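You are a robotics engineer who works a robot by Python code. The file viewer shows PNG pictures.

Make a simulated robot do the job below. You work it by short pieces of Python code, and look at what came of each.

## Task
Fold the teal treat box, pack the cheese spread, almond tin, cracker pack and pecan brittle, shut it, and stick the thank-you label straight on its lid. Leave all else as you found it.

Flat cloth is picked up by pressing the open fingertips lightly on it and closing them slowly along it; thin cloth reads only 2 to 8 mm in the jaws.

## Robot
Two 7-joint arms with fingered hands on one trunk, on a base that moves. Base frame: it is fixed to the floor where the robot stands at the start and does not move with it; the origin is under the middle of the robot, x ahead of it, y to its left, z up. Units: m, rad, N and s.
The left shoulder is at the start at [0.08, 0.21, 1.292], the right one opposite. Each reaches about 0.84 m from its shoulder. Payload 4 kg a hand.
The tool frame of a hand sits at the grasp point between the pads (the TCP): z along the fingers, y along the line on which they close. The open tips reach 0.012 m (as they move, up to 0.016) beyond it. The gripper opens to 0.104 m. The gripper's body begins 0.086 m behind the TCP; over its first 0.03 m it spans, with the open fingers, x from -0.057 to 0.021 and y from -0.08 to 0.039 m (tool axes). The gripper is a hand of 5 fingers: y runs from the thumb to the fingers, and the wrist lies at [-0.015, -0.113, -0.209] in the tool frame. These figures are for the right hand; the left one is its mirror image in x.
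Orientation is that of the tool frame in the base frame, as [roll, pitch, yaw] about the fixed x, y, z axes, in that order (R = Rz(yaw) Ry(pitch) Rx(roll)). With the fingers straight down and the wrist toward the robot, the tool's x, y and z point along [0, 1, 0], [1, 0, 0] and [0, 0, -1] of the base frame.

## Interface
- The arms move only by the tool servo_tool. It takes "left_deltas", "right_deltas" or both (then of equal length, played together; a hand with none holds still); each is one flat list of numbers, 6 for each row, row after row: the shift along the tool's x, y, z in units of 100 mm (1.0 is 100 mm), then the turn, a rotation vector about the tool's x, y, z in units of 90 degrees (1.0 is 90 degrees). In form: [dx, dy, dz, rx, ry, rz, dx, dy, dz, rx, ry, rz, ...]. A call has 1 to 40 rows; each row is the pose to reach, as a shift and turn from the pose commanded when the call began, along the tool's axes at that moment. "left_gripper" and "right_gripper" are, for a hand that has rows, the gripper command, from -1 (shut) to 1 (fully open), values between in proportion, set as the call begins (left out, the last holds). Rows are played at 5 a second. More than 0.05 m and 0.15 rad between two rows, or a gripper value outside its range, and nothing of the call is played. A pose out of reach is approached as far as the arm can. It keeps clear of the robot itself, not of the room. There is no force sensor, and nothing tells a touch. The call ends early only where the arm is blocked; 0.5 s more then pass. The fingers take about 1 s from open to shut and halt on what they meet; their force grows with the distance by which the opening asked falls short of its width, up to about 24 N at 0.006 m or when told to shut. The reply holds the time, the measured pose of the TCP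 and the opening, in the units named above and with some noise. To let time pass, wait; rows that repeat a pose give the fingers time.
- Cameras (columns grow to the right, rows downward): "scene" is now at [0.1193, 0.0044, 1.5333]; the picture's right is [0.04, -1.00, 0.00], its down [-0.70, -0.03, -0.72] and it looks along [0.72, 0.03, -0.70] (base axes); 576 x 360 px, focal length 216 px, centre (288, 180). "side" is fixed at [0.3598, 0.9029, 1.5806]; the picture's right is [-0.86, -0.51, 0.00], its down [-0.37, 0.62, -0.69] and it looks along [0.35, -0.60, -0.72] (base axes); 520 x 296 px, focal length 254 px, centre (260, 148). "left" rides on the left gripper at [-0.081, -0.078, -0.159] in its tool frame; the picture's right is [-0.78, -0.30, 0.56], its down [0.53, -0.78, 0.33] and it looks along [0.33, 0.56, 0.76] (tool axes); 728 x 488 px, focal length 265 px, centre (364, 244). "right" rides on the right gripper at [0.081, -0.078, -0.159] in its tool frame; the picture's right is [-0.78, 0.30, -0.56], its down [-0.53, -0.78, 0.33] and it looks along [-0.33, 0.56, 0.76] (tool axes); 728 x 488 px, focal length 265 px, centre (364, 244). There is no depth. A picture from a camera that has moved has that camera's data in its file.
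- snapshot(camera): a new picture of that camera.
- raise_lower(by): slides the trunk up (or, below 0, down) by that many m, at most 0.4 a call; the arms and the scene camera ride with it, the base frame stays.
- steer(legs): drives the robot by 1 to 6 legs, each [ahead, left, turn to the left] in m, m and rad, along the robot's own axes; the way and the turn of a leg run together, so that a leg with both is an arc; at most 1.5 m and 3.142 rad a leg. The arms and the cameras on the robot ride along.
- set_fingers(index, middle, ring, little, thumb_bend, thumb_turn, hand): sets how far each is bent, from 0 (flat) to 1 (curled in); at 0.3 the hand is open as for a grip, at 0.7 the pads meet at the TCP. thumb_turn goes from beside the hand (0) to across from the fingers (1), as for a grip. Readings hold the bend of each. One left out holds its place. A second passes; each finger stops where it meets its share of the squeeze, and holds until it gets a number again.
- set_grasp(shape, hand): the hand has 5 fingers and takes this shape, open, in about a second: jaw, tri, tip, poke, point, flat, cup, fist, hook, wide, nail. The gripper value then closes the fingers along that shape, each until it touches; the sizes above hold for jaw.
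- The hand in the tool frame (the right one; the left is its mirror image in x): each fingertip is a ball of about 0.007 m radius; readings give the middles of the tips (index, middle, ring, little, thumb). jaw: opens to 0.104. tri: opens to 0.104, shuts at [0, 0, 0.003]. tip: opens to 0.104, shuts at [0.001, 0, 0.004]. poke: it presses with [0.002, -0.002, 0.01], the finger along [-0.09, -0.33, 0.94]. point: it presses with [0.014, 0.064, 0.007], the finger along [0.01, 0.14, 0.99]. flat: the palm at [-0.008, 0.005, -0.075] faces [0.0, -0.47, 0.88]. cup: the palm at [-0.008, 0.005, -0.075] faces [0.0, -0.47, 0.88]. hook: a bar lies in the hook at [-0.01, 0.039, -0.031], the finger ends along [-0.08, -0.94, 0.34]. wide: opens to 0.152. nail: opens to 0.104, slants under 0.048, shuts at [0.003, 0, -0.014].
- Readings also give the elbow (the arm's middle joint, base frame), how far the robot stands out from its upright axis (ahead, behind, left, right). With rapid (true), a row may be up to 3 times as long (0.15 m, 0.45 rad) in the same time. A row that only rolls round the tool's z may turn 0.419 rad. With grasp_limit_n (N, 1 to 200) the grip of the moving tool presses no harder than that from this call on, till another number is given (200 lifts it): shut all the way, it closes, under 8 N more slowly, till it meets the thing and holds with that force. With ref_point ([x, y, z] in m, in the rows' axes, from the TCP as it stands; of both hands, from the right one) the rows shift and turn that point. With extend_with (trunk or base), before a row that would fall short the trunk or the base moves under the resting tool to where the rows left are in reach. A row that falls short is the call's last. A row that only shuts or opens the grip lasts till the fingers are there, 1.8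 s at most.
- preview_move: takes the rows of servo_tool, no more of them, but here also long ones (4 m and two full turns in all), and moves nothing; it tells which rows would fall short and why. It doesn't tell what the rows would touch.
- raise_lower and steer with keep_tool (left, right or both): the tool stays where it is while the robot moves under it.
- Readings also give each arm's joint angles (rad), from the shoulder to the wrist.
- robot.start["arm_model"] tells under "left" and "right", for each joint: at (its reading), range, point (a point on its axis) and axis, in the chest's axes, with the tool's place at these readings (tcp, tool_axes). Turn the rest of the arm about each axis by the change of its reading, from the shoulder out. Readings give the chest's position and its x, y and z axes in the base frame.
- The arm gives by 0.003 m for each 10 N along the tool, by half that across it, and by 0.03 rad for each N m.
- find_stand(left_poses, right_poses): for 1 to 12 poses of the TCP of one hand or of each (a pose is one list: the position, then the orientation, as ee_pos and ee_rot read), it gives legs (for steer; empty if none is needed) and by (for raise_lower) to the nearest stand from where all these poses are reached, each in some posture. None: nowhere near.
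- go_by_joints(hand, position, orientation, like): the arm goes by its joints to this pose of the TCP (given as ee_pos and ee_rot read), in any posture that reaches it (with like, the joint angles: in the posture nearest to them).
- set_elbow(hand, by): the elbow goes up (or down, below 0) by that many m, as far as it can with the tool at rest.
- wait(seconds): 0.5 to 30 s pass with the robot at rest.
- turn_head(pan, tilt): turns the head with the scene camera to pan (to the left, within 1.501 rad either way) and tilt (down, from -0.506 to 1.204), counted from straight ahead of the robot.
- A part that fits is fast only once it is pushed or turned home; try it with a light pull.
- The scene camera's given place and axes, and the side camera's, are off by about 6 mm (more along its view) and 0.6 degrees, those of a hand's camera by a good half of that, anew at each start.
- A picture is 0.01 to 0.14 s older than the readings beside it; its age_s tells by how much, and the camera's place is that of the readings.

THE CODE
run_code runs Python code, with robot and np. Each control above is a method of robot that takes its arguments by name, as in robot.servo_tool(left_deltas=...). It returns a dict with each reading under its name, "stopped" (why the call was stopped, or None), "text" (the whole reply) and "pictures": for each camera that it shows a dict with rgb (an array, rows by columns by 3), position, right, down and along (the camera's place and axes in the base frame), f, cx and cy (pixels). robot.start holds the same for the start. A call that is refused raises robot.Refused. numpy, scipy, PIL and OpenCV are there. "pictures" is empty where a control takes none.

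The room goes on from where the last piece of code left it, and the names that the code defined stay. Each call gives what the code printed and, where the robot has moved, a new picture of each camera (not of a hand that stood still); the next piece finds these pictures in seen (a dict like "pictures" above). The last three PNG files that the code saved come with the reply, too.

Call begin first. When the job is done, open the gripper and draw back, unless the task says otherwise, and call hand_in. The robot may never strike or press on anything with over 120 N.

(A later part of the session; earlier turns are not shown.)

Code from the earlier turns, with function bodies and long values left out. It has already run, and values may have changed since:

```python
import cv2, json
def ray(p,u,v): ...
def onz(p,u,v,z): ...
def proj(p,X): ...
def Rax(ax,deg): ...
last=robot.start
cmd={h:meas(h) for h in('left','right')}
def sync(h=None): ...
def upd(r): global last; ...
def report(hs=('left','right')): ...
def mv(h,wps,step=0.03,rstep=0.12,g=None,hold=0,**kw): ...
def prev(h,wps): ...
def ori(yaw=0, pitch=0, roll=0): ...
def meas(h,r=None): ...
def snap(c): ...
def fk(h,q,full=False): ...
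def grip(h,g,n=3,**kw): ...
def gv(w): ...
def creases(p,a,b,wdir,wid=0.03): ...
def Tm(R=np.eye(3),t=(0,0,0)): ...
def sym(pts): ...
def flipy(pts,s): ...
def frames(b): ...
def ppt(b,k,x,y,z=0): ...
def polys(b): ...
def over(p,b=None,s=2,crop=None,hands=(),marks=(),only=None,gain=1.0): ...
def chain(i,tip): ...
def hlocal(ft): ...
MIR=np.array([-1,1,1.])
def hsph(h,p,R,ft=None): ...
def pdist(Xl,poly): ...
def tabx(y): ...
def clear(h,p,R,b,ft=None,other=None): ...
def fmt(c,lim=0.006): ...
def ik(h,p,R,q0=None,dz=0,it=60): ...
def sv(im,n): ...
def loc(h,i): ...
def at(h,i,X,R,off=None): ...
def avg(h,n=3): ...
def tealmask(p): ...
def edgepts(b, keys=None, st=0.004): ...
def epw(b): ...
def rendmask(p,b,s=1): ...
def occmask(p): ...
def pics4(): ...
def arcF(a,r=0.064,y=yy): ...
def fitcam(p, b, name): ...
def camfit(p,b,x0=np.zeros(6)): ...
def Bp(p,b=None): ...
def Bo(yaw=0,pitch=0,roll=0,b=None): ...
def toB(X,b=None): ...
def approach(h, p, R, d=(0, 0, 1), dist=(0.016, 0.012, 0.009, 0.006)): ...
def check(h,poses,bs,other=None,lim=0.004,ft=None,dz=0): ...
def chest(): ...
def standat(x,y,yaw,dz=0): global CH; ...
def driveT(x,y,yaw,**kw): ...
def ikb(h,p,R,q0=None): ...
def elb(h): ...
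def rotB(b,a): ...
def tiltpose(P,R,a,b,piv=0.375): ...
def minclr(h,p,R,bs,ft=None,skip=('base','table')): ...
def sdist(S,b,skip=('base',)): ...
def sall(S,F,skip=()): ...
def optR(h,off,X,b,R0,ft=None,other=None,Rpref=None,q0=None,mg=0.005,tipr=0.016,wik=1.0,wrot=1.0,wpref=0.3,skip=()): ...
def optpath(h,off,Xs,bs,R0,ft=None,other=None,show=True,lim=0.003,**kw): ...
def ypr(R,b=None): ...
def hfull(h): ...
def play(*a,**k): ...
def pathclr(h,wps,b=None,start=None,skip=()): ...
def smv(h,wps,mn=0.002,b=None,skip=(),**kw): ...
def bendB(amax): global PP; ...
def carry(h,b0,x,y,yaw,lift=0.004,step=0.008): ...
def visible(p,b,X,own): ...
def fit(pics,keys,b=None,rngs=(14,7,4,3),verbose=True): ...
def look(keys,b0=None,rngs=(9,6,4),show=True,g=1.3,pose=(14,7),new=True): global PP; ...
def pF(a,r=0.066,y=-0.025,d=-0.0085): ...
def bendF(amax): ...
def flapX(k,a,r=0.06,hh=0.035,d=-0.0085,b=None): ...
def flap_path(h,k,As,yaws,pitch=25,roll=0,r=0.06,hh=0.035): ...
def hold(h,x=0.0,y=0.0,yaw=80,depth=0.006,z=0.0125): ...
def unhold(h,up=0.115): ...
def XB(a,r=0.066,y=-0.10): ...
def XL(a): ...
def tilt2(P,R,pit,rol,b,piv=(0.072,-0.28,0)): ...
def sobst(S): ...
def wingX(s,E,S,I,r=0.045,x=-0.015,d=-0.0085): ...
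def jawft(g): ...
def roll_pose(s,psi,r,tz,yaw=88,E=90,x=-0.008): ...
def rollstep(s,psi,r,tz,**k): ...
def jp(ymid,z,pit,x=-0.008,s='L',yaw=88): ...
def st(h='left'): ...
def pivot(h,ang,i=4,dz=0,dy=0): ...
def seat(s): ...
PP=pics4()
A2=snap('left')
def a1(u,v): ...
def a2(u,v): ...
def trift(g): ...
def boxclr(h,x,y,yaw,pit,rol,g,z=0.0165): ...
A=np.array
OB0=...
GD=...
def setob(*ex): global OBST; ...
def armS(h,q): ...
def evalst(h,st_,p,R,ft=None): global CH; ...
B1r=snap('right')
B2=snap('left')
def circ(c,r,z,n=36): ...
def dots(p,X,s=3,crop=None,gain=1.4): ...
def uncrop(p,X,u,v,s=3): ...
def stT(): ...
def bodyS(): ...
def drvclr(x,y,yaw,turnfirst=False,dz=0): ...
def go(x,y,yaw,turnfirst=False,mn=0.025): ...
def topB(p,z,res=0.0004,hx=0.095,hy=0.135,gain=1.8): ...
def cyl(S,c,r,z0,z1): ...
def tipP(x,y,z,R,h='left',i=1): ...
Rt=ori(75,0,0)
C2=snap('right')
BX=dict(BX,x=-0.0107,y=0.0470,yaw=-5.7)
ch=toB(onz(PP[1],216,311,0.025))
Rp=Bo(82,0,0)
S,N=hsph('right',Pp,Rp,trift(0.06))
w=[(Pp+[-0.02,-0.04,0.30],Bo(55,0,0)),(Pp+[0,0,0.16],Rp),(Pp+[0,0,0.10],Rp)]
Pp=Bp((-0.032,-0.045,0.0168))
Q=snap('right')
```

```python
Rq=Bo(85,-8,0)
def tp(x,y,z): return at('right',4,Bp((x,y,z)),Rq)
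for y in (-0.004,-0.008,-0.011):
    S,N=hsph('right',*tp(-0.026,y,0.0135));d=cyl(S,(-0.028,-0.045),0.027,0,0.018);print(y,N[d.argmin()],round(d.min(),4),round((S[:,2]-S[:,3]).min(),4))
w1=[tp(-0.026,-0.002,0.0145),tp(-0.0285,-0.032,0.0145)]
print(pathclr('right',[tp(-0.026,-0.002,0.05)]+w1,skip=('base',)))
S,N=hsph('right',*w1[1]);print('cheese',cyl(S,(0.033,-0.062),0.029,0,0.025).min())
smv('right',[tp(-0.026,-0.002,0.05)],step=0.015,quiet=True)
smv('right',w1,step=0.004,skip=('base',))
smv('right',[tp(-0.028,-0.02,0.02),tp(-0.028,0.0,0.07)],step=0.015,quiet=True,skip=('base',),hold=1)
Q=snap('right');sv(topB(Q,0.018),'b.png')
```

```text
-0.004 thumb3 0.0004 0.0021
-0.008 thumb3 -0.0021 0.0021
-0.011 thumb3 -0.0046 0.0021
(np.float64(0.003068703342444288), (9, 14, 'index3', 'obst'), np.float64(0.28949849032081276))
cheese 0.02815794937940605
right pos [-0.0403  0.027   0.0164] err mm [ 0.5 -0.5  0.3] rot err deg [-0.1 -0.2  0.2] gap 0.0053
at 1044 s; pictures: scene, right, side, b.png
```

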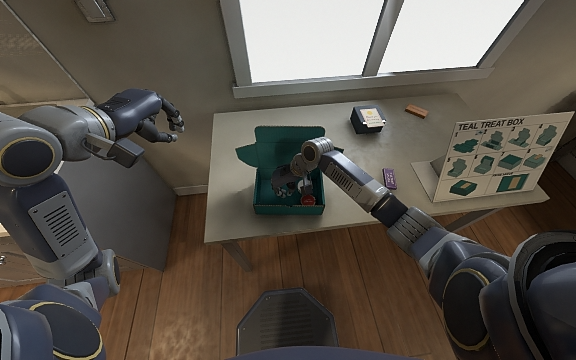

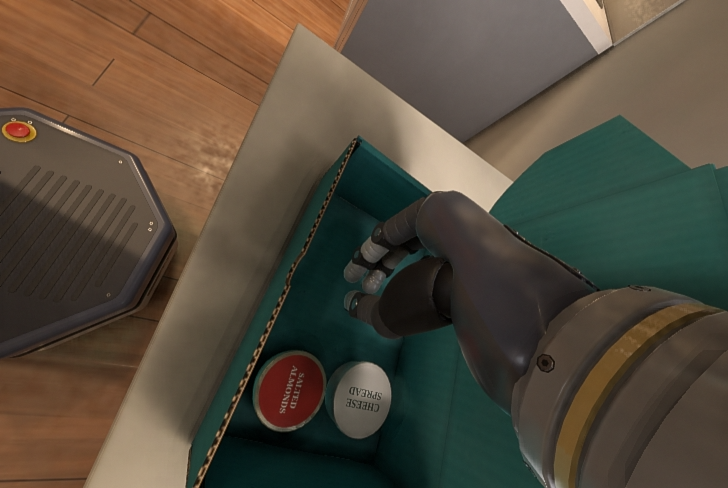

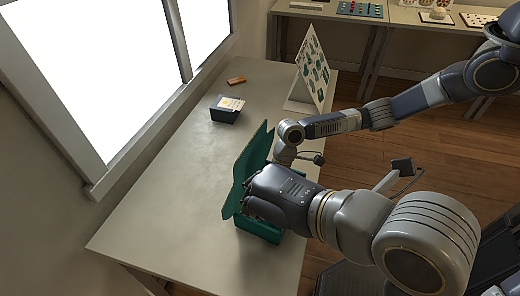

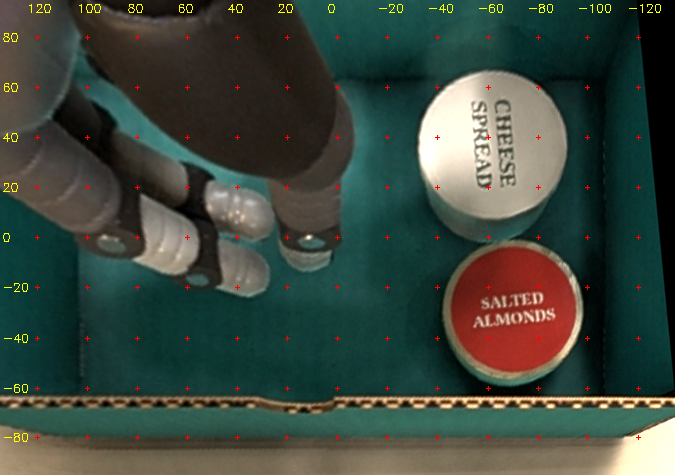

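```python
w=[(Bp((-0.035,-0.0,0.16)),Bo(75,0,0)),(A([-0.075,-0.04,0.32]),ori(35,12,0)),(A([-0.05,-0.08,0.42]),ori(22,22,0))]
prev('right',w);smv('right',w,step=0.03,quiet=True);print(elb('right'))
def line(x0,z): return [A([x0-0.0384*y,y,z]) for y in np.arange(-1.0,-0.1,0.02)]
def dl(p,L,s=1.5,gain=1.6):
    im=over(p,None,s,gain=gain)
    for X,c in L:
        X=A(X);X=X[(X-p['position'])@p['along']>0.03]
        for u,v in proj(p,X)*s-0.5: cv2.circle(im,(int(round(u)),int(round(v))),1,c,-1)
    return im
L=[(line(0.44,0.11),(255,0,0)),(line(0.49,0),(0,0,255)),(line(0.49,0.11),(0,160,0))]
sv(np.vstack([dl(B2,L),dl(C2,L)]),'b.png')
sv(np.vstack([dl(A2,L),dl(B1r,L)]),'c.png')
```

```text
every row is in reach
right fingertips at the last pose, as now bent (base frame): [[0.559, 0.366, 1.219], [0.569, 0.351, 1.219], [0.547, 0.317, 1.267], [0.55, 0.306, 1.273], [0.549, 0.349, 1.212]]
[-0.3091 -0.2777  0.3084]
at 1047 s; pictures: scene, right, side, b.png, c.png
```

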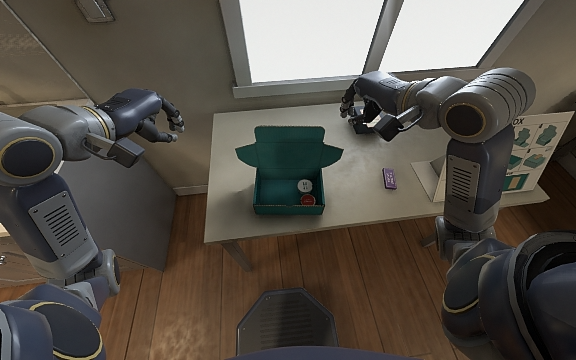

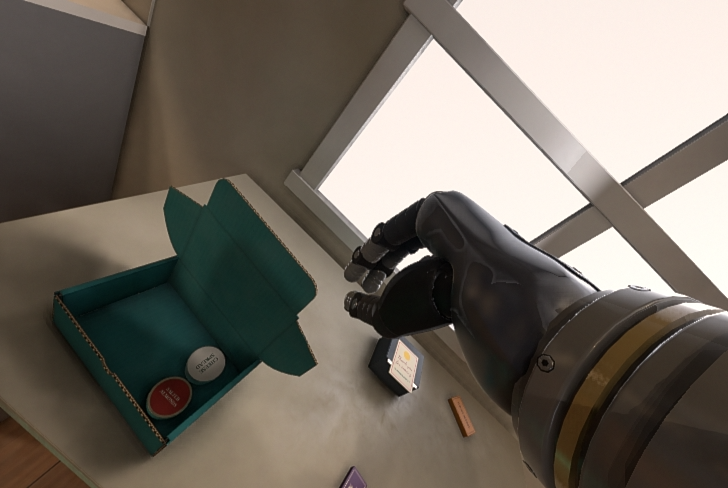

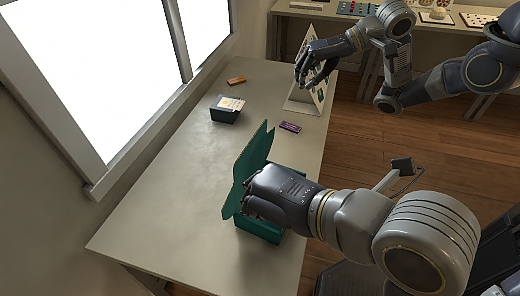

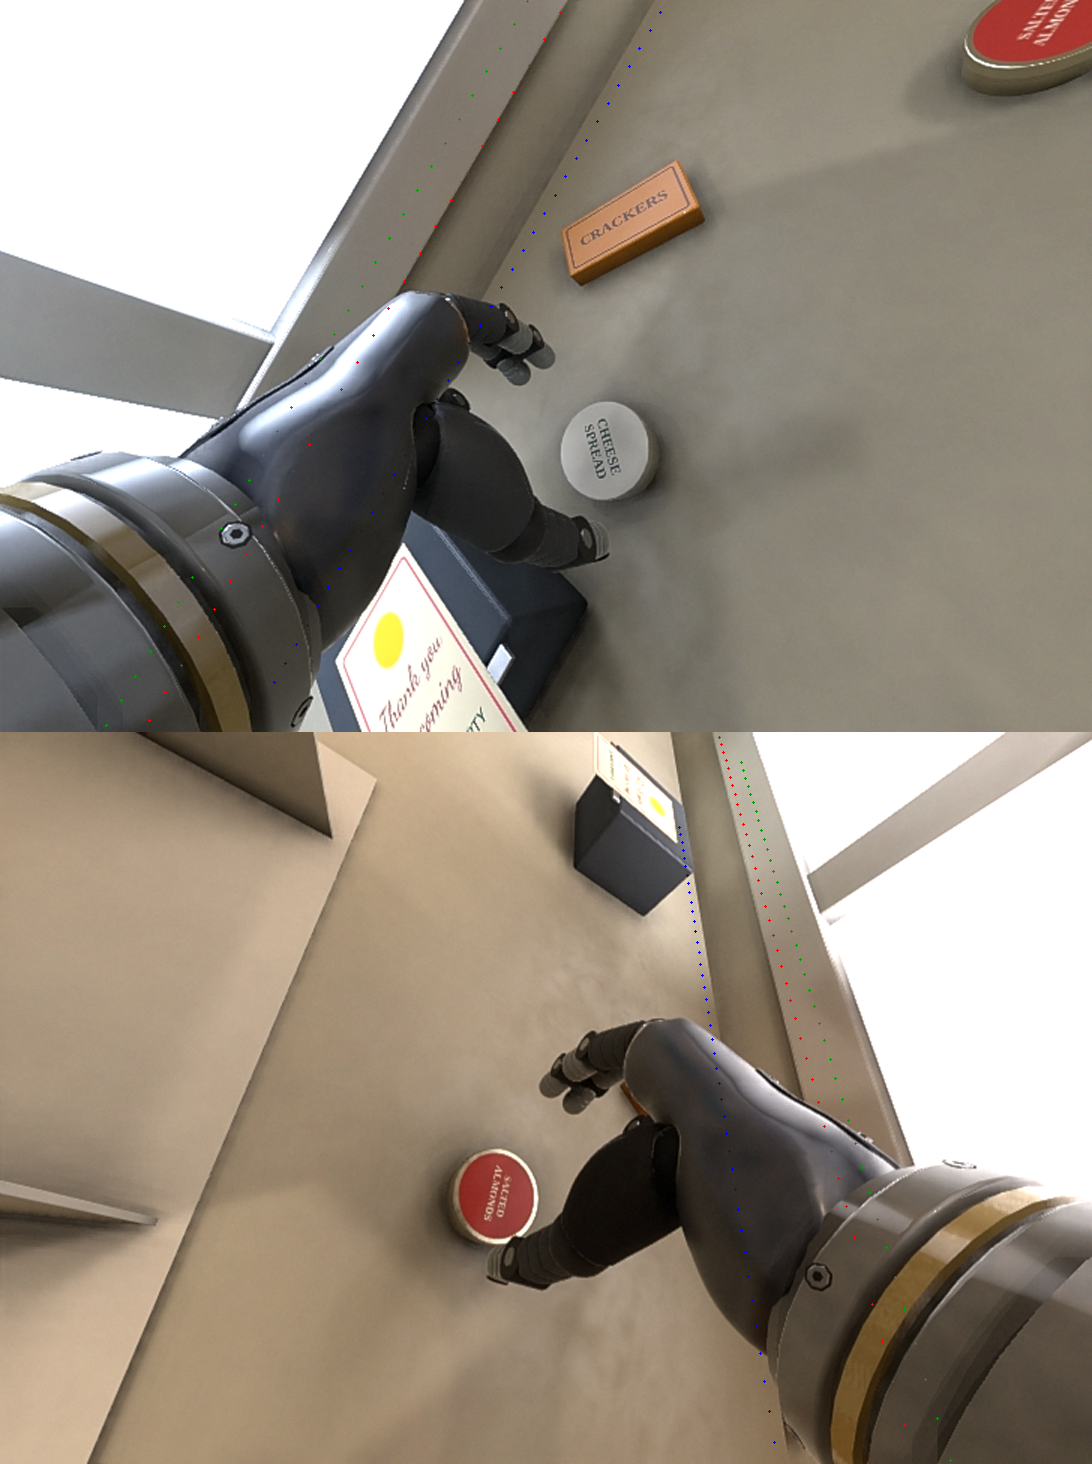

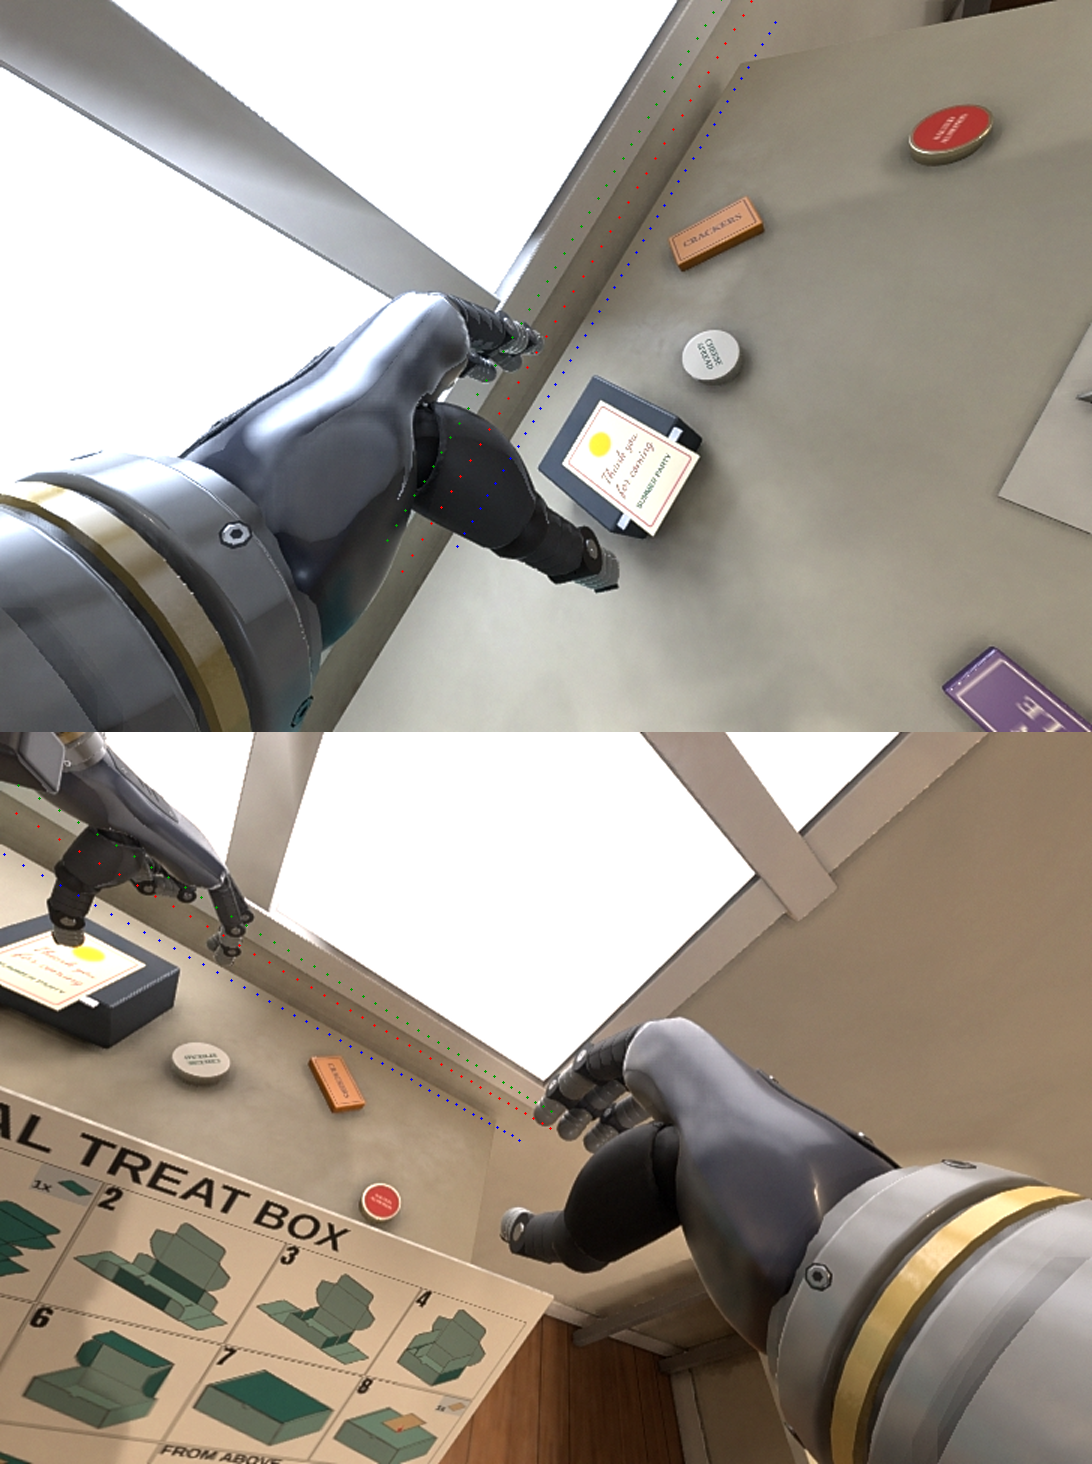

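```python
def edge(obs):
    M=[];r=[]
    for p,u,v in obs:
        o,d=ray(p,u,v);o2=A([o[0]+0.0384*o[1],o[2]]);d2=A([d[0]+0.0384*d[1],d[2]]);n=A([-d2[1],d2[0]])/np.linalg.norm(d2);M.append(n);r.append(n@o2)
    x=np.linalg.lstsq(A(M),A(r),rcond=None)[0];return x.round(4),(A(M)@x-r).round(4)
s=1.5
print('sill low',edge([(B2,566/s,0),(B2,402/s,288/s),(C2,713/s,3/s),(C2,800/s,363/s),(A2,728/s,30/s),(A2,545/s,325/s),(B1r,400/s,(1025-732)/s)]))
print('sill top',edge([(B2,480/s,0),(B2,262/s,385/s),(C2,830/s,(950-732)/s),(C2,900/s,(1150-732)/s),(A2,690/s,10/s),(A2,512/s,300/s)]))
cs=[(562,232),(679,160),(699,203),(574,275)]
for z in (0.016,0.019): print(z,[onz(B2,u/s,v/s,z).round(4)[:2].tolist() for u,v in cs])
print('bottom',onz(B2,581/s,285/s,0).round(4),onz(B2,705/s,220/s,0).round(4))
cs2=[(308,1058-732),(332,1056-732),(363,1098-732),(334,1103-732)]
print([onz(B1r,u/s,v/s,0.016).round(4)[:2].tolist() for u,v in cs2])
```

```text
sill low (array([0.4852, 0.0858]), array([-0.0021, -0.0003,  0.0009,  0.0048,  0.0063,  0.0042, -0.0136]))
sill top (array([0.5005, 0.133 ]), array([-0.0009,  0.0023, -0.0004, -0.0007, -0.0011,  0.0007]))
0.016 [[0.4623, -0.6205], [0.3961, -0.6944], [0.3625, -0.6642], [0.4252, -0.5904]]
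0.019 [[0.4589, -0.6192], [0.3936, -0.692], [0.3605, -0.6623], [0.4223, -0.5895]]
bottom [ 0.4283 -0.5896  0.    ] [ 0.3618 -0.6628  0.    ]
[[0.4224, -0.5844], [0.4527, -0.6088], [0.4035, -0.685], [0.3661, -0.6542]]
at 1047 s; pictures: none, as the robot has not moved
```

```python
OB0[0]=(A([0.585,0,0.415]),A([0.11,2,0.34]),2.2);OB0[1]=(A([0.61,0,0]),A([0.11,2,0.34]),2.2)
GD['cracker']=(A([0.4097,-0.6414,0.009]),A([0.0485,0.023,0.009]),48.8)
setob('cracker')
Rk=ori(-41.2,0,0);K0=A([0.4097,-0.6414,0.0135])-0.008*A([0.659,0.752,0])
for st_ in [(-0.30,-0.38,-38,0.0),(-0.29,-0.38,-42,0.0),(-0.29,-0.35,-45,0.0),(-0.29,-0.38,-42,0.03)]:
    evalst('left',st_,K0,Rk,trift(0.07))
grip('left',gv(0.07),n=4)
setob();print(drvclr(-0.52,-0.38,-42))
```

```text
(-0.3, -0.38, -38, 0.0) hand 0.023 e0.000 m0.11 d0.60 elb[ 0.1  -0.4   0.32] clr0.039 | e0.000 m0.11 d0.60 elb[ 0.11 -0.39  0.32] clr0.051 | e0.000 m0.11 d0.60 elb[ 0.12 -0.38  0.33] clr0.065
(-0.29, -0.38, -42, 0.0) hand 0.023 e0.000 m0.42 d0.58 elb[ 0.09 -0.39  0.28] clr0.032 | e0.000 m0.42 d0.58 elb[ 0.11 -0.37  0.29] clr0.057 | e0.000 m0.42 d0.58 elb[ 0.13 -0.35  0.31] clr0.085
(-0.29, -0.35, -45, 0.0) hand 0.023 e0.000 m0.34 d0.58 elb[ 0.09 -0.39  0.29] clr0.041 | e0.000 m0.34 d0.58 elb[ 0.11 -0.37  0.3 ] clr0.063 | e0.000 m0.34 d0.58 elb[ 0.13 -0.35  0.31] clr0.088
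(-0.29, -0.38, -42, 0.03) hand 0.023 e0.000 m0.21 d0.59 elb[ 0.1  -0.4   0.32] clr0.039 | e0.000 m0.21 d0.59 elb[ 0.11 -0.39  0.33] clr0.056 | e0.000 m0.21 d0.59 elb[ 0.13 -0.37  0.34] clr0.076
(0.114, (array([ -0.52,  -0.38, -33.15]), array([-0.03, -0.47,  0.42,  0.04])))
at 1049 s; pictures: scene, left, side
```

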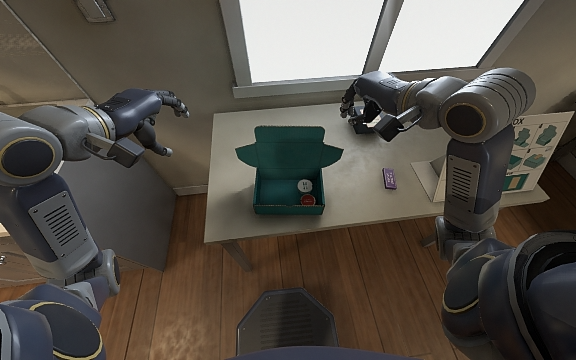

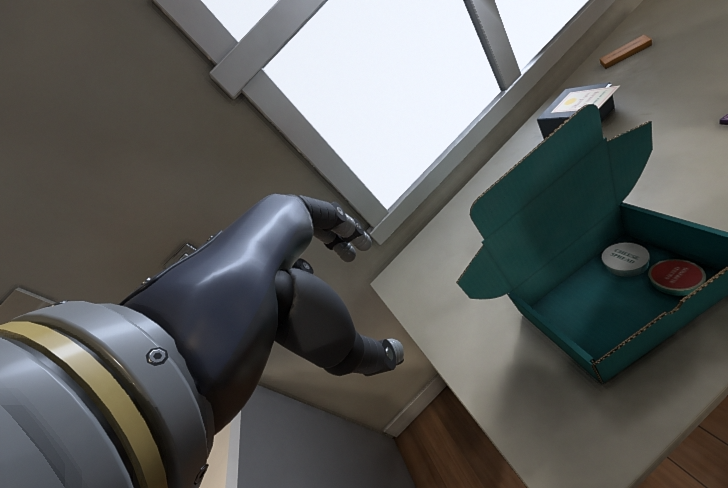

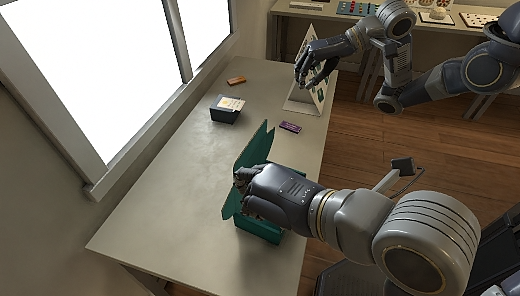

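```python
go(-0.52,-0.365,-43);go(-0.295,-0.365,-43)
upd(robot.raise_lower(by=-0.025));sync();print(stT(),chest()[0])
upd(robot.turn_head(pan=0.35,tilt=0.95))
setob('cracker')
def armclr(h): return round(float(sobst(armS(h,last[h+'_joint angles'])[0]).min()),3)
for P_ in [(A([0.27,-0.56,0.36]),ori(-45,10,0)),(K0+[-0.04,0.02,0.22],Rk),(K0+[0,0,0.13],Rk)]:
    smv('left',[P_],step=0.025,quiet=True);print(elb('left'),armclr('left'),armclr('right'))
K1=snap('left')
if armclr('left')>0.035:
    smv('left',[(K0+[0,0,0.06],Rk)],step=0.02,quiet=True,hold=1);print(elb('left'),armclr('left'))
K2=snap('left')
def rectX(c,hl,hw,yaw,z): 
    M=Rax([0,0,1],yaw);Q=[A([c[0],c[1],z])+M@[a*hl,b*hw,0] for a,b in((1,1),(1,-1),(-1,-1),(-1,1))]
    return [Q[i]*(1-t)+Q[(i+1)%4]*t for i in range(4) for t in np.linspace(0,1,10,endpoint=False)]
X=rectX((0.4097,-0.6414),0.0485,0.023,48.8,0.018)
sv(np.hstack([dots(P_,X) for P_ in (K2,K1)]),'b.png')
```

```text
drive clearance (0.115, (array([ -0.52,  -0.36, -35.75]), array([-0.04, -0.48,  0.42,  0.04])))
None [ 0.15   -0.0077 -0.546 ]
drive clearance (0.082, (array([ -0.36,  -0.36, -42.65]), array([ 0.04, -0.24,  0.3 ,  0.06])))
None [ 0.3715  0.0235 -0.551 ]
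(np.float64(-0.29566734266115474), np.float64(-0.36681681888230105), np.float64(-42.939974511708364)) [-0.2938 -0.3698  0.4991]
[ 0.1349 -0.2747  0.3004] 0.15 0.312
[ 0.1393 -0.3114  0.3118] 0.118 0.311
[ 0.1371 -0.3316  0.3116] 0.101 0.31
[ 0.1201 -0.3428  0.3006] 0.084
at 1065 s; pictures: scene, right, left, side, b.png
```

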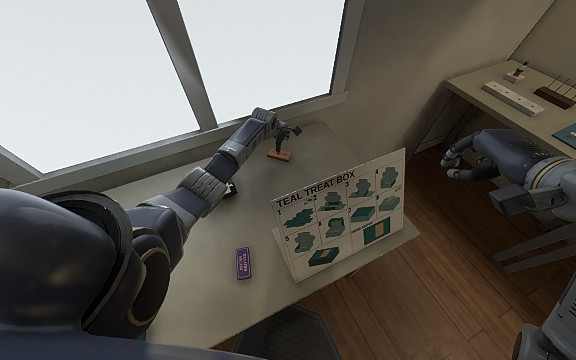

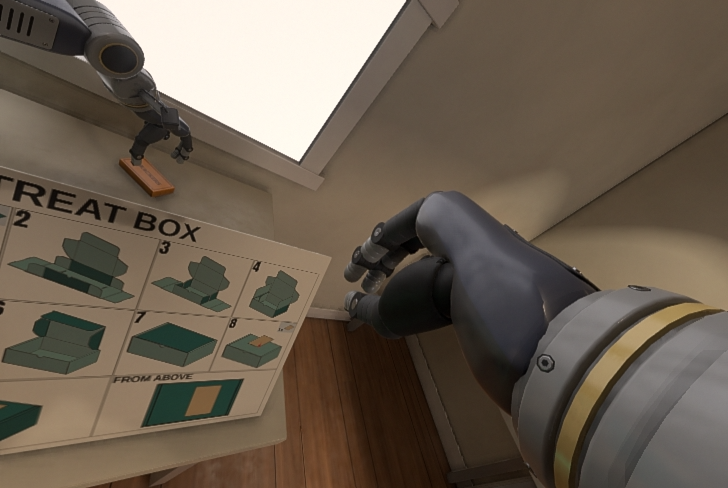

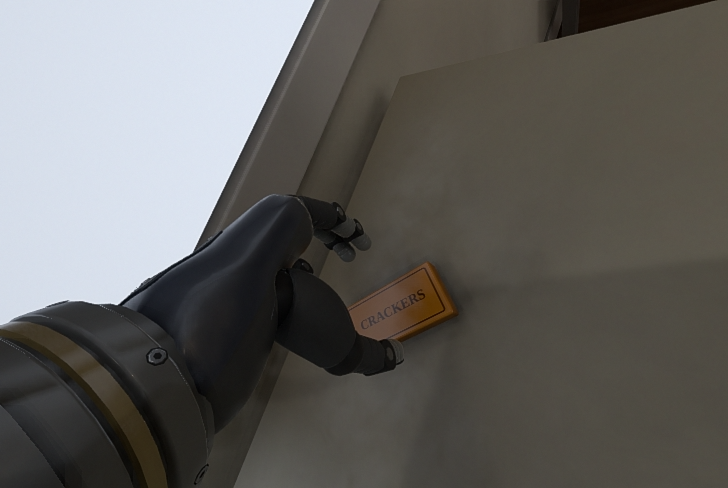

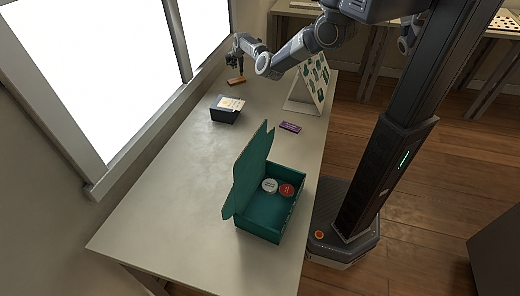

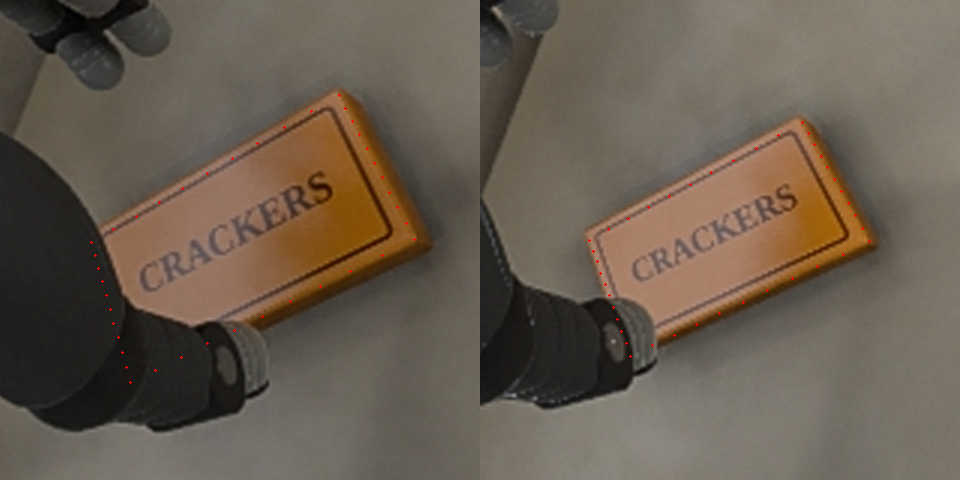

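```python
K0=A([0.4102,-0.6416,0.0130])-0.006*A([0.659,0.752,0])
approach('left',K0,Rk,dist=(0.04,0.032,0.024))
smv('left',[(K0,Rk)],step=0.008,hold=1,mn=0.001);print(elb('left'),armclr('left'))
grip('left',-1,n=6,grasp_limit_n=10);print(last['left_finger_gap'],np.array(last['left_fingertips']).round(4)[[0,1,4]]);zg=meas('left')[0][2];print(zg)
mv('left',[(K0+[0,0,0.03],Rk)],step=0.008,quiet=True);print(last['left_finger_gap'])
mv('left',[(K0+[-0.03,0.01,0.14],Rk)],step=0.02,quiet=True);print(last['left_finger_gap'])
```

```text
left bias mm [-0.2 -1.9 -1.1] sd [0.4 0.7 0.5]
left pos [ 0.4068 -0.645   0.0132] err mm [0.5 1.2 0.2] rot err deg [ 0.2 -0.1  0. ] gap 0.0694
[ 0.1178 -0.3594  0.3023] 0.071
0.0431 [[-0.0087  0.0282  0.0035]
 [ 0.0068  0.0273  0.0038]
 [ 0.     -0.032   0.0032]]
0.013399999999999967
0.043
0.043
at 1074 s; pictures: scene, left, side
```

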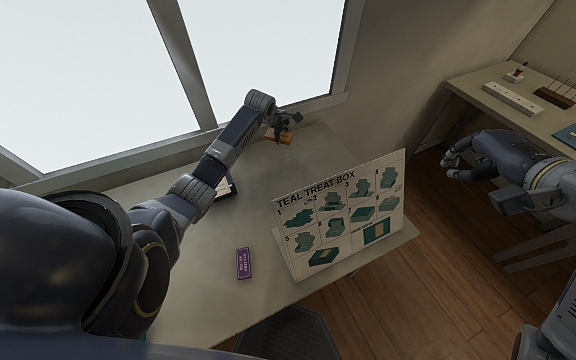

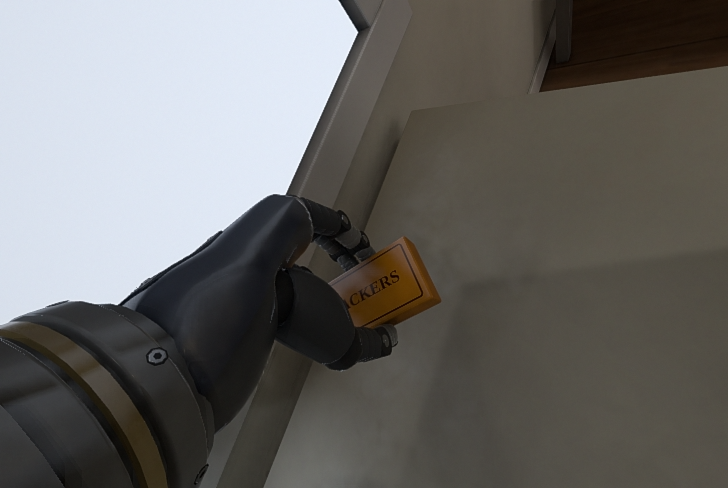

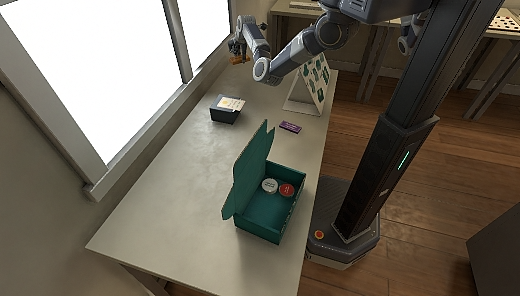

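```python
del GD['cracker'];setob()
w=[(A([0.30,-0.57,0.28]),Rk),(A([0.19,-0.51,0.37]),ori(-55,0,0))]
prev('left',w);smv('left',w,step=0.025,quiet=True);print(elb('left'),armclr('left'),last['left_finger_gap'])
go(-0.50,-0.365,-8)
go(-0.48,0.04,-8)
upd(robot.turn_head(pan=0.1,tilt=1.0))
print(stT(),last['left_finger_gap'])
Rp=Bo(-90,0,0);Pp=Bp((-0.010,0.048,0.0157))
w=[(Pp+[-0.04,0.03,0.33],Bo(-45,0,0)),(Pp+[-0.02,0,0.17],Bo(-85,0,0)),(Pp+[-0.004,0,0.10],Rp)]
print(pathclr('left',w),pathclr('left',[(Pp,Rp)],start=w[-1],skip=('base',)));prev('left',w+[(Pp,Rp)])
```

```text
every row is in reach
left fingertips at the last pose, as now bent (base frame): [[0.889, -0.047, 1.166], [0.901, -0.034, 1.166], [0.889, 0.001, 1.236], [0.896, 0.01, 1.24], [0.852, 0.001, 1.167]]
[ 0.1534 -0.2391  0.3291] 0.194 0.0423
drive clearance (0.06, (array([ -0.42,  -0.37, -42.94]), array([ 0.06, -0.51,  0.37,  0.04])))
None [ 0.1736 -0.0114  0.058 ]
drive clearance (0.056, (array([-0.49, -0.21, -8.05]), array([-0.01, -0.05,  0.37,  0.04])))
None [0.1085 0.3794 0.055 ]
(np.float64(-0.4833028506873438), np.float64(0.03414343616519608), np.float64(-8.218732126780472)) 0.0427
(np.float64(0.028910382559693748), (41, 42, 'wrist', 'box'), np.float64(0.24632315393212154)) (np.float64(0.003599999999999993), (12, 13, 'middle3', 'obst'), np.float64(0.3167031866817637))
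every row is in reach
left fingertips at the last pose, as now bent (base frame): [[0.548, 0.505, 0.812], [0.566, 0.506, 0.812], [0.578, 0.54, 0.882], [0.59, 0.542, 0.886], [0.55, 0.565, 0.813]]
at 1084 s; pictures: scene, right, left, side
```

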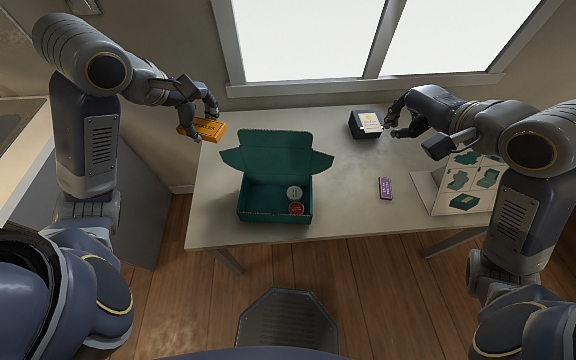

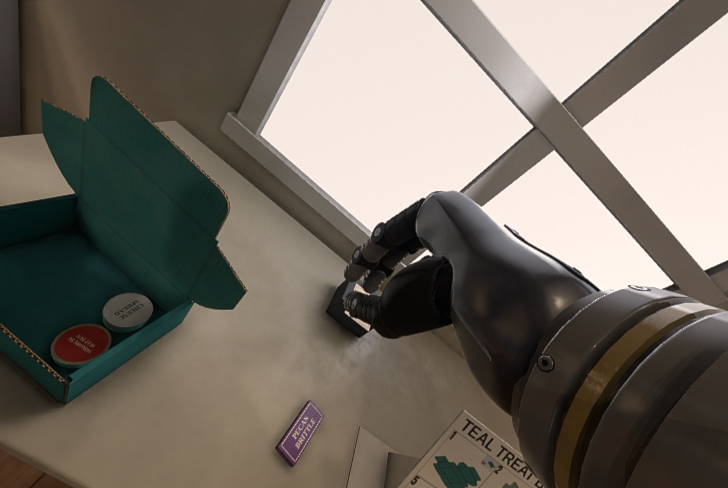

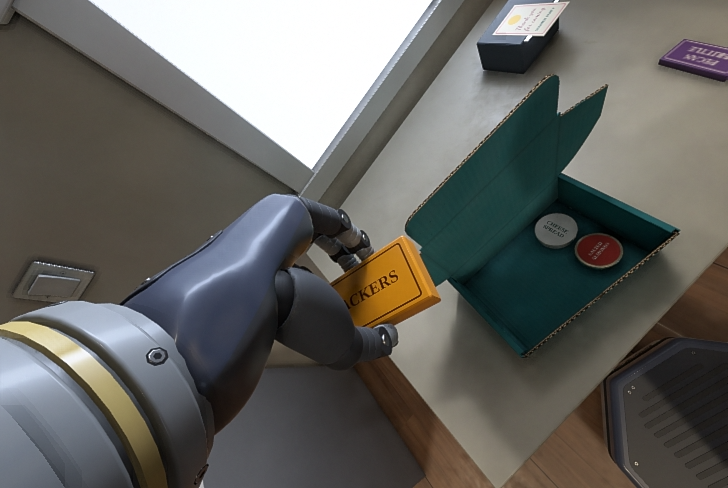

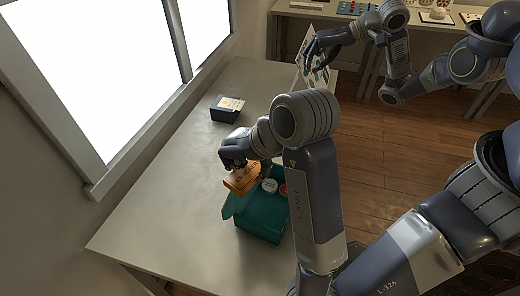

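```python
smv('left',w,step=0.025,quiet=True,hold=1);print(elb('left'),last['left_finger_gap'])
b=look([],rngs=(5,3),pose=None)
Fb=frames(BX)
print([int(boxclr('left',-0.010,y,-90,0,0,0.054)*1000) for y in (0.045,0.048,0.051)])
def pivf(h,ang,dy=0.0,dz=0.0):
    return pivot(h,ang,i=1,dy=dy,dz=dz)
c0=cmd['left'];cmd['left']=(Pp,Rp);P3=pivf('left',-22,dy=0.026,dz=0.001);cmd['left']=c0
print(ypr(P3[1]),toB(P3[0]));S,N=hsph('left',*P3,trift(0.056));print(sall(S,Fb,('base',)).min(),cyl(S,(0.033,-0.062),0.029,0,0.025).min(),(S[N=='thumb3'][:,2]-S[N=='thumb3'][:,3]).min(),(S[:,2]-S[:,3]).min())
```

```text
[-0.246   0.3659  0.2601] 0.0427
fit x=-10.7(0.2) y=47.1(0.3) yaw=-5.6(0.1) n [363, 312, 477, 270] med 0.49
[7, 4, 1]
[-90, -22, 0] [-0.01    0.0702  0.0267]
-0.006543619821267536 0.04151672893319048 0.0305585547933806 0.002607118951717267
at 1088 s; pictures: scene, left, side, b.png
```

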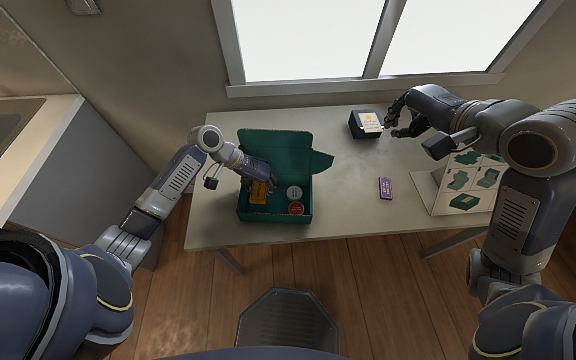

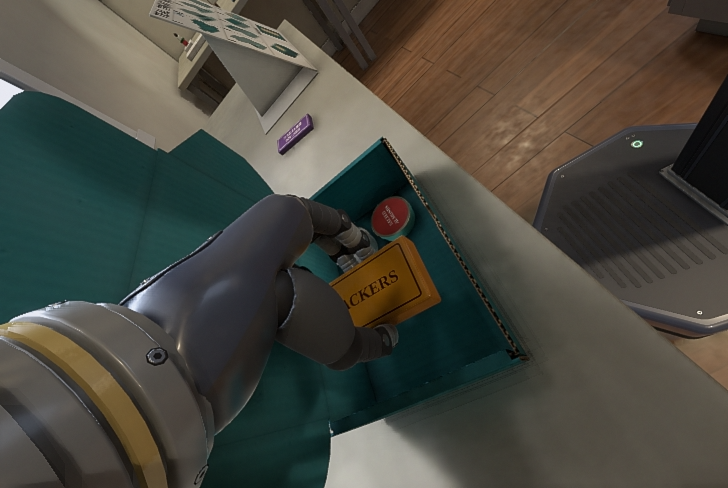

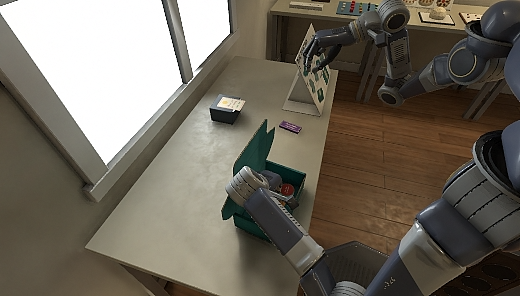

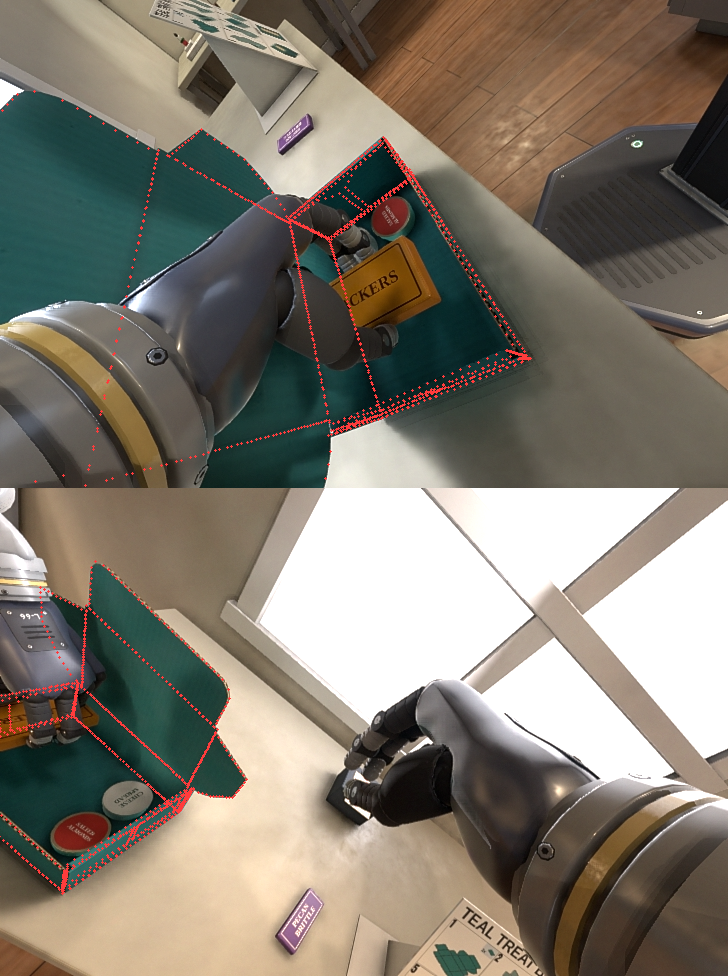

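```python
Pp=Bp((-0.009,0.047,0.0156))
approach('left',Pp,Rp,dist=(0.045,0.03,0.015))
smv('left',[(Pp,Rp)],step=0.004,hold=1,skip=('base',),mn=0.001)
grip('left',gv(0.053),n=4);print(last['left_finger_gap'])
smv('left',[(Pp+[0,0,0.035],Rp)],step=0.01,quiet=True,skip=('base',),mn=0,hold=1)
Q=snap('left');sv(topB(Q,0.020),'b.png')
for pit in (-22,-28,-34):
  for g in (0.03,0.04,0.05):
    R=Bo(-90,pit,0);ft=trift(g);p=Bp((0.003,0.044,0.0125))-R@(ft[1]*MIR);S,N=hsph('left',p,R,ft);d=sall(S,Fb,('base',))
    m=np.char.startswith(N,'thumb');print(pit,g,'box %.4f'%d.min(),N[d.argmin()],'thumb low %.4f'%(S[m,2]-S[m,3]).min(),'low %.4f'%(S[:,2]-S[:,3]).min(),'ik %.3f %.2f'%ik('left',p,R)[1:])
```

```text
left bias mm [-0.4  0.4  0.7] sd [1.2 0.1 0.8]
left pos [-0.0147  0.0954  0.0155] err mm [ 0.3  0.7 -0.1] rot err deg [-0.1 -0.1 -0.2] gap 0.0424
0.0531
-22 0.03 box 0.0091 wrist thumb low 0.0234 low 0.0052 ik 0.000 0.67
-22 0.04 box 0.0012 thumb2 thumb low 0.0272 low 0.0052 ik 0.000 0.66
-22 0.05 box -0.0068 thumb2 thumb low 0.0309 low 0.0052 ik 0.000 0.65
-28 0.03 box 0.0089 wrist thumb low 0.0276 low 0.0052 ik 0.000 0.63
-28 0.04 box 0.0063 thumb2 thumb low 0.0323 low 0.0052 ik 0.000 0.62
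-28 0.05 box -0.0012 thumb2 thumb low 0.0370 low 0.0052 ik 0.000 0.61
-34 0.03 box 0.0088 wrist thumb low 0.0315 low 0.0052 ik 0.000 0.59
-34 0.04 box 0.0087 wrist thumb low 0.0371 low 0.0052 ik 0.000 0.58
-34 0.05 box 0.0050 thumb2 thumb low 0.0427 low 0.0052 ik 0.000 0.58
at 1094 s; pictures: scene, left, side, b.png
```

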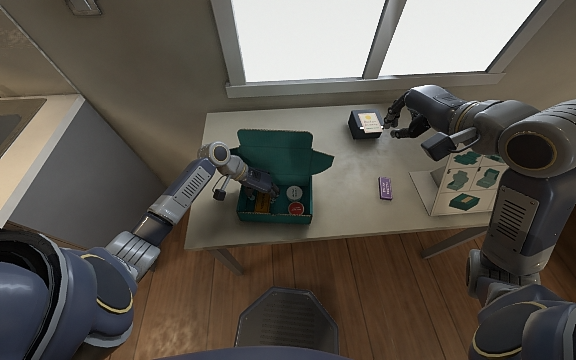

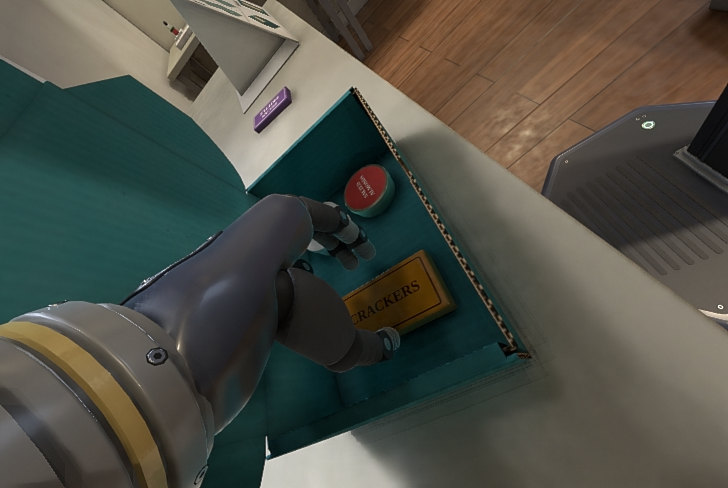

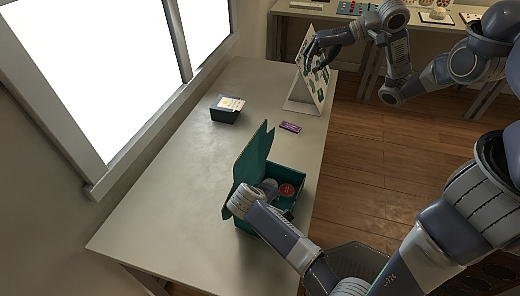

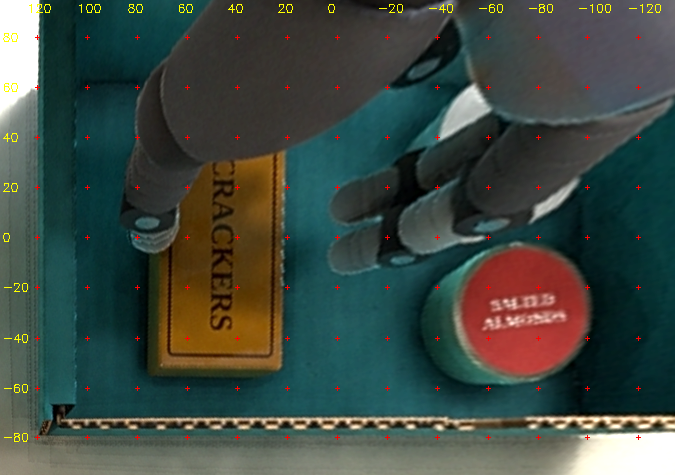

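```python
grip('left',gv(0.035),n=3)
Rq=Bo(-90,-28,0)
def tp(x,y,z): return at('left',1,Bp((x,y,z)),Rq)
smv('left',[tp(0.004,0.008,0.04)],step=0.01,rstep=0.08,quiet=True)
approach('left',*tp(0.004,0.008,0.0135),dist=(0.02,0.014,0.008))
smv('left',[tp(0.004,0.008,0.0135),tp(0.004,0.0435,0.0135)],step=0.004,skip=('base',))
smv('left',[tp(0.002,0.03,0.018),tp(-0.005,0.02,0.06)],step=0.012,quiet=True,skip=('base',))
smv('left',[(Bp((-0.025,0.01,0.12)),Bo(-75,0,0))],step=0.02,quiet=True,hold=1)
Q=snap('left');sv(topB(Q,0.020),'b.png')
```

```text
left bias mm [-0.4  0.6 -0.1] sd [0.5 0.7 0.6]
left pos [-0.0087  0.1105  0.0268] err mm [ 0.3 -0.7 -1.3] rot err deg [-0.3  0.2  0.1] gap 0.0364
at 1105 s; pictures: scene, left, side, b.png
```

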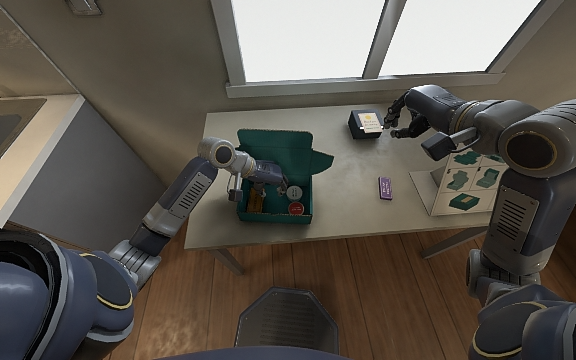

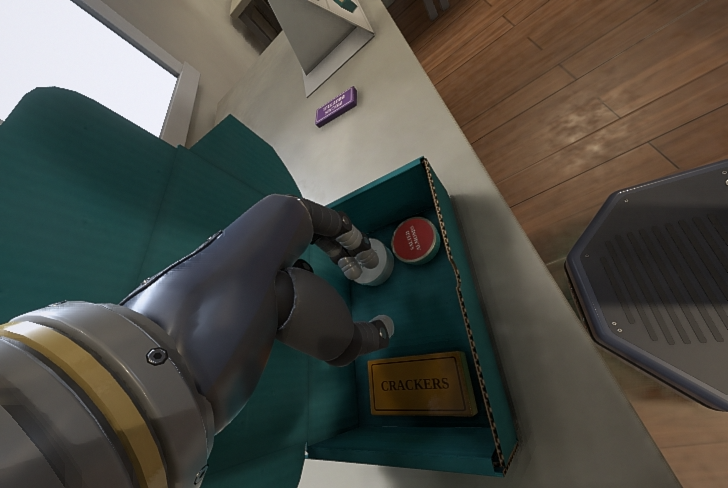

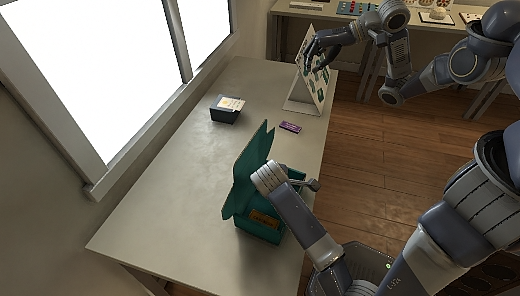

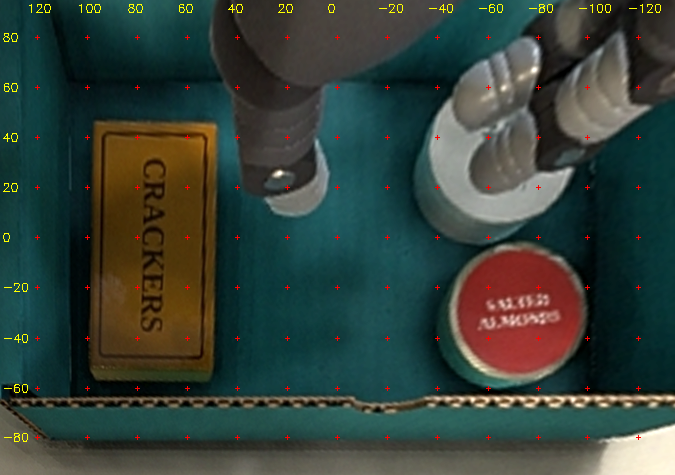

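```python
setob('pecan')
Rn=ori(-100.8,0,0);N0=A([0.028,-0.3645,0.0115])-0.004*A([0.982,-0.187,0])
for st_ in [(-0.45,-0.33,-15,0.0),(-0.45,-0.25,-25,0.0),(-0.42,-0.28,-30,0.0)]:
    evalst('left',st_,N0,Rn,trift(0.06))
smv('left',[(Bp((-0.06,0.01,0.2)),Bo(-65,0,0))],step=0.025,quiet=True);grip('left',gv(0.06),n=3)
print(elb('left'))
go(-0.50,-0.27,-25)
go(-0.44,-0.27,-25)
w=[(N0+[-0.01,0,0.2],ori(-95,0,0)),(N0+[0,0,0.06],Rn)]
print(pathclr('left',w));prev('left',w+[(N0,Rn)])
smv('left',w,step=0.025,quiet=True,hold=1);print(elb('left'),armclr('left'))
K2=snap('left');X=rectX((0.028,-0.3645),0.047,0.020,-10.8,0.012)
sv(np.hstack([dots(K2,X),dots(snap('right'),X)]),'b.png')
```

```text
(-0.45, -0.33, -15, 0.0) hand 0.022 e0.000 m0.58 d0.48 elb[-0.22 -0.14  0.21] clr0.161 | e0.000 m0.68 d0.48 elb[-0.2  -0.1   0.22] clr0.169 | e0.000 m0.85 d0.48 elb[-0.17 -0.06  0.25] clr0.169
(-0.45, -0.25, -25, 0.0) hand 0.022 e0.000 m0.65 d0.47 elb[-0.2  -0.1   0.21] clr0.154 | e0.000 m0.74 d0.47 elb[-0.18 -0.07  0.22] clr0.157 | e0.000 m0.92 d0.47 elb[-0.13 -0.03  0.25] clr0.169
(-0.42, -0.28, -30, 0.0) hand 0.022 e0.000 m0.53 d0.43 elb[-0.22 -0.14  0.19] clr0.148 | e0.000 m0.58 d0.43 elb[-0.21 -0.12  0.19] clr0.145 | e0.000 m0.71 d0.43 elb[-0.15 -0.04  0.22] clr0.164
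[-0.2723  0.3568  0.2432]
drive clearance (0.061, (array([-0.49, -0.09, -8.22]), array([-0.03, -0.06,  0.29,  0.01])))
None [ 0.1541  0.0798 -0.249 ]
drive clearance (0.066, (array([ -0.44,  -0.27, -25.64]), array([-0.03, -0.42,  0.24,  0.01])))
None [ 0.2087  0.0902 -0.229 ]
(np.float64(0.055024265932775464), (24, 25, 'middle1', 'obst'), np.float64(0.24053039114168598))
every row is in reach
left fingertips at the last pose, as now bent (base frame): [[0.676, 0.052, 0.807], [0.694, 0.052, 0.807], [0.71, 0.097, 0.867], [0.722, 0.099, 0.873], [0.685, 0.127, 0.808]]
[-0.1434 -0.0367  0.2462] 0.174
at 1114 s; pictures: scene, right, left, side, b.png
```

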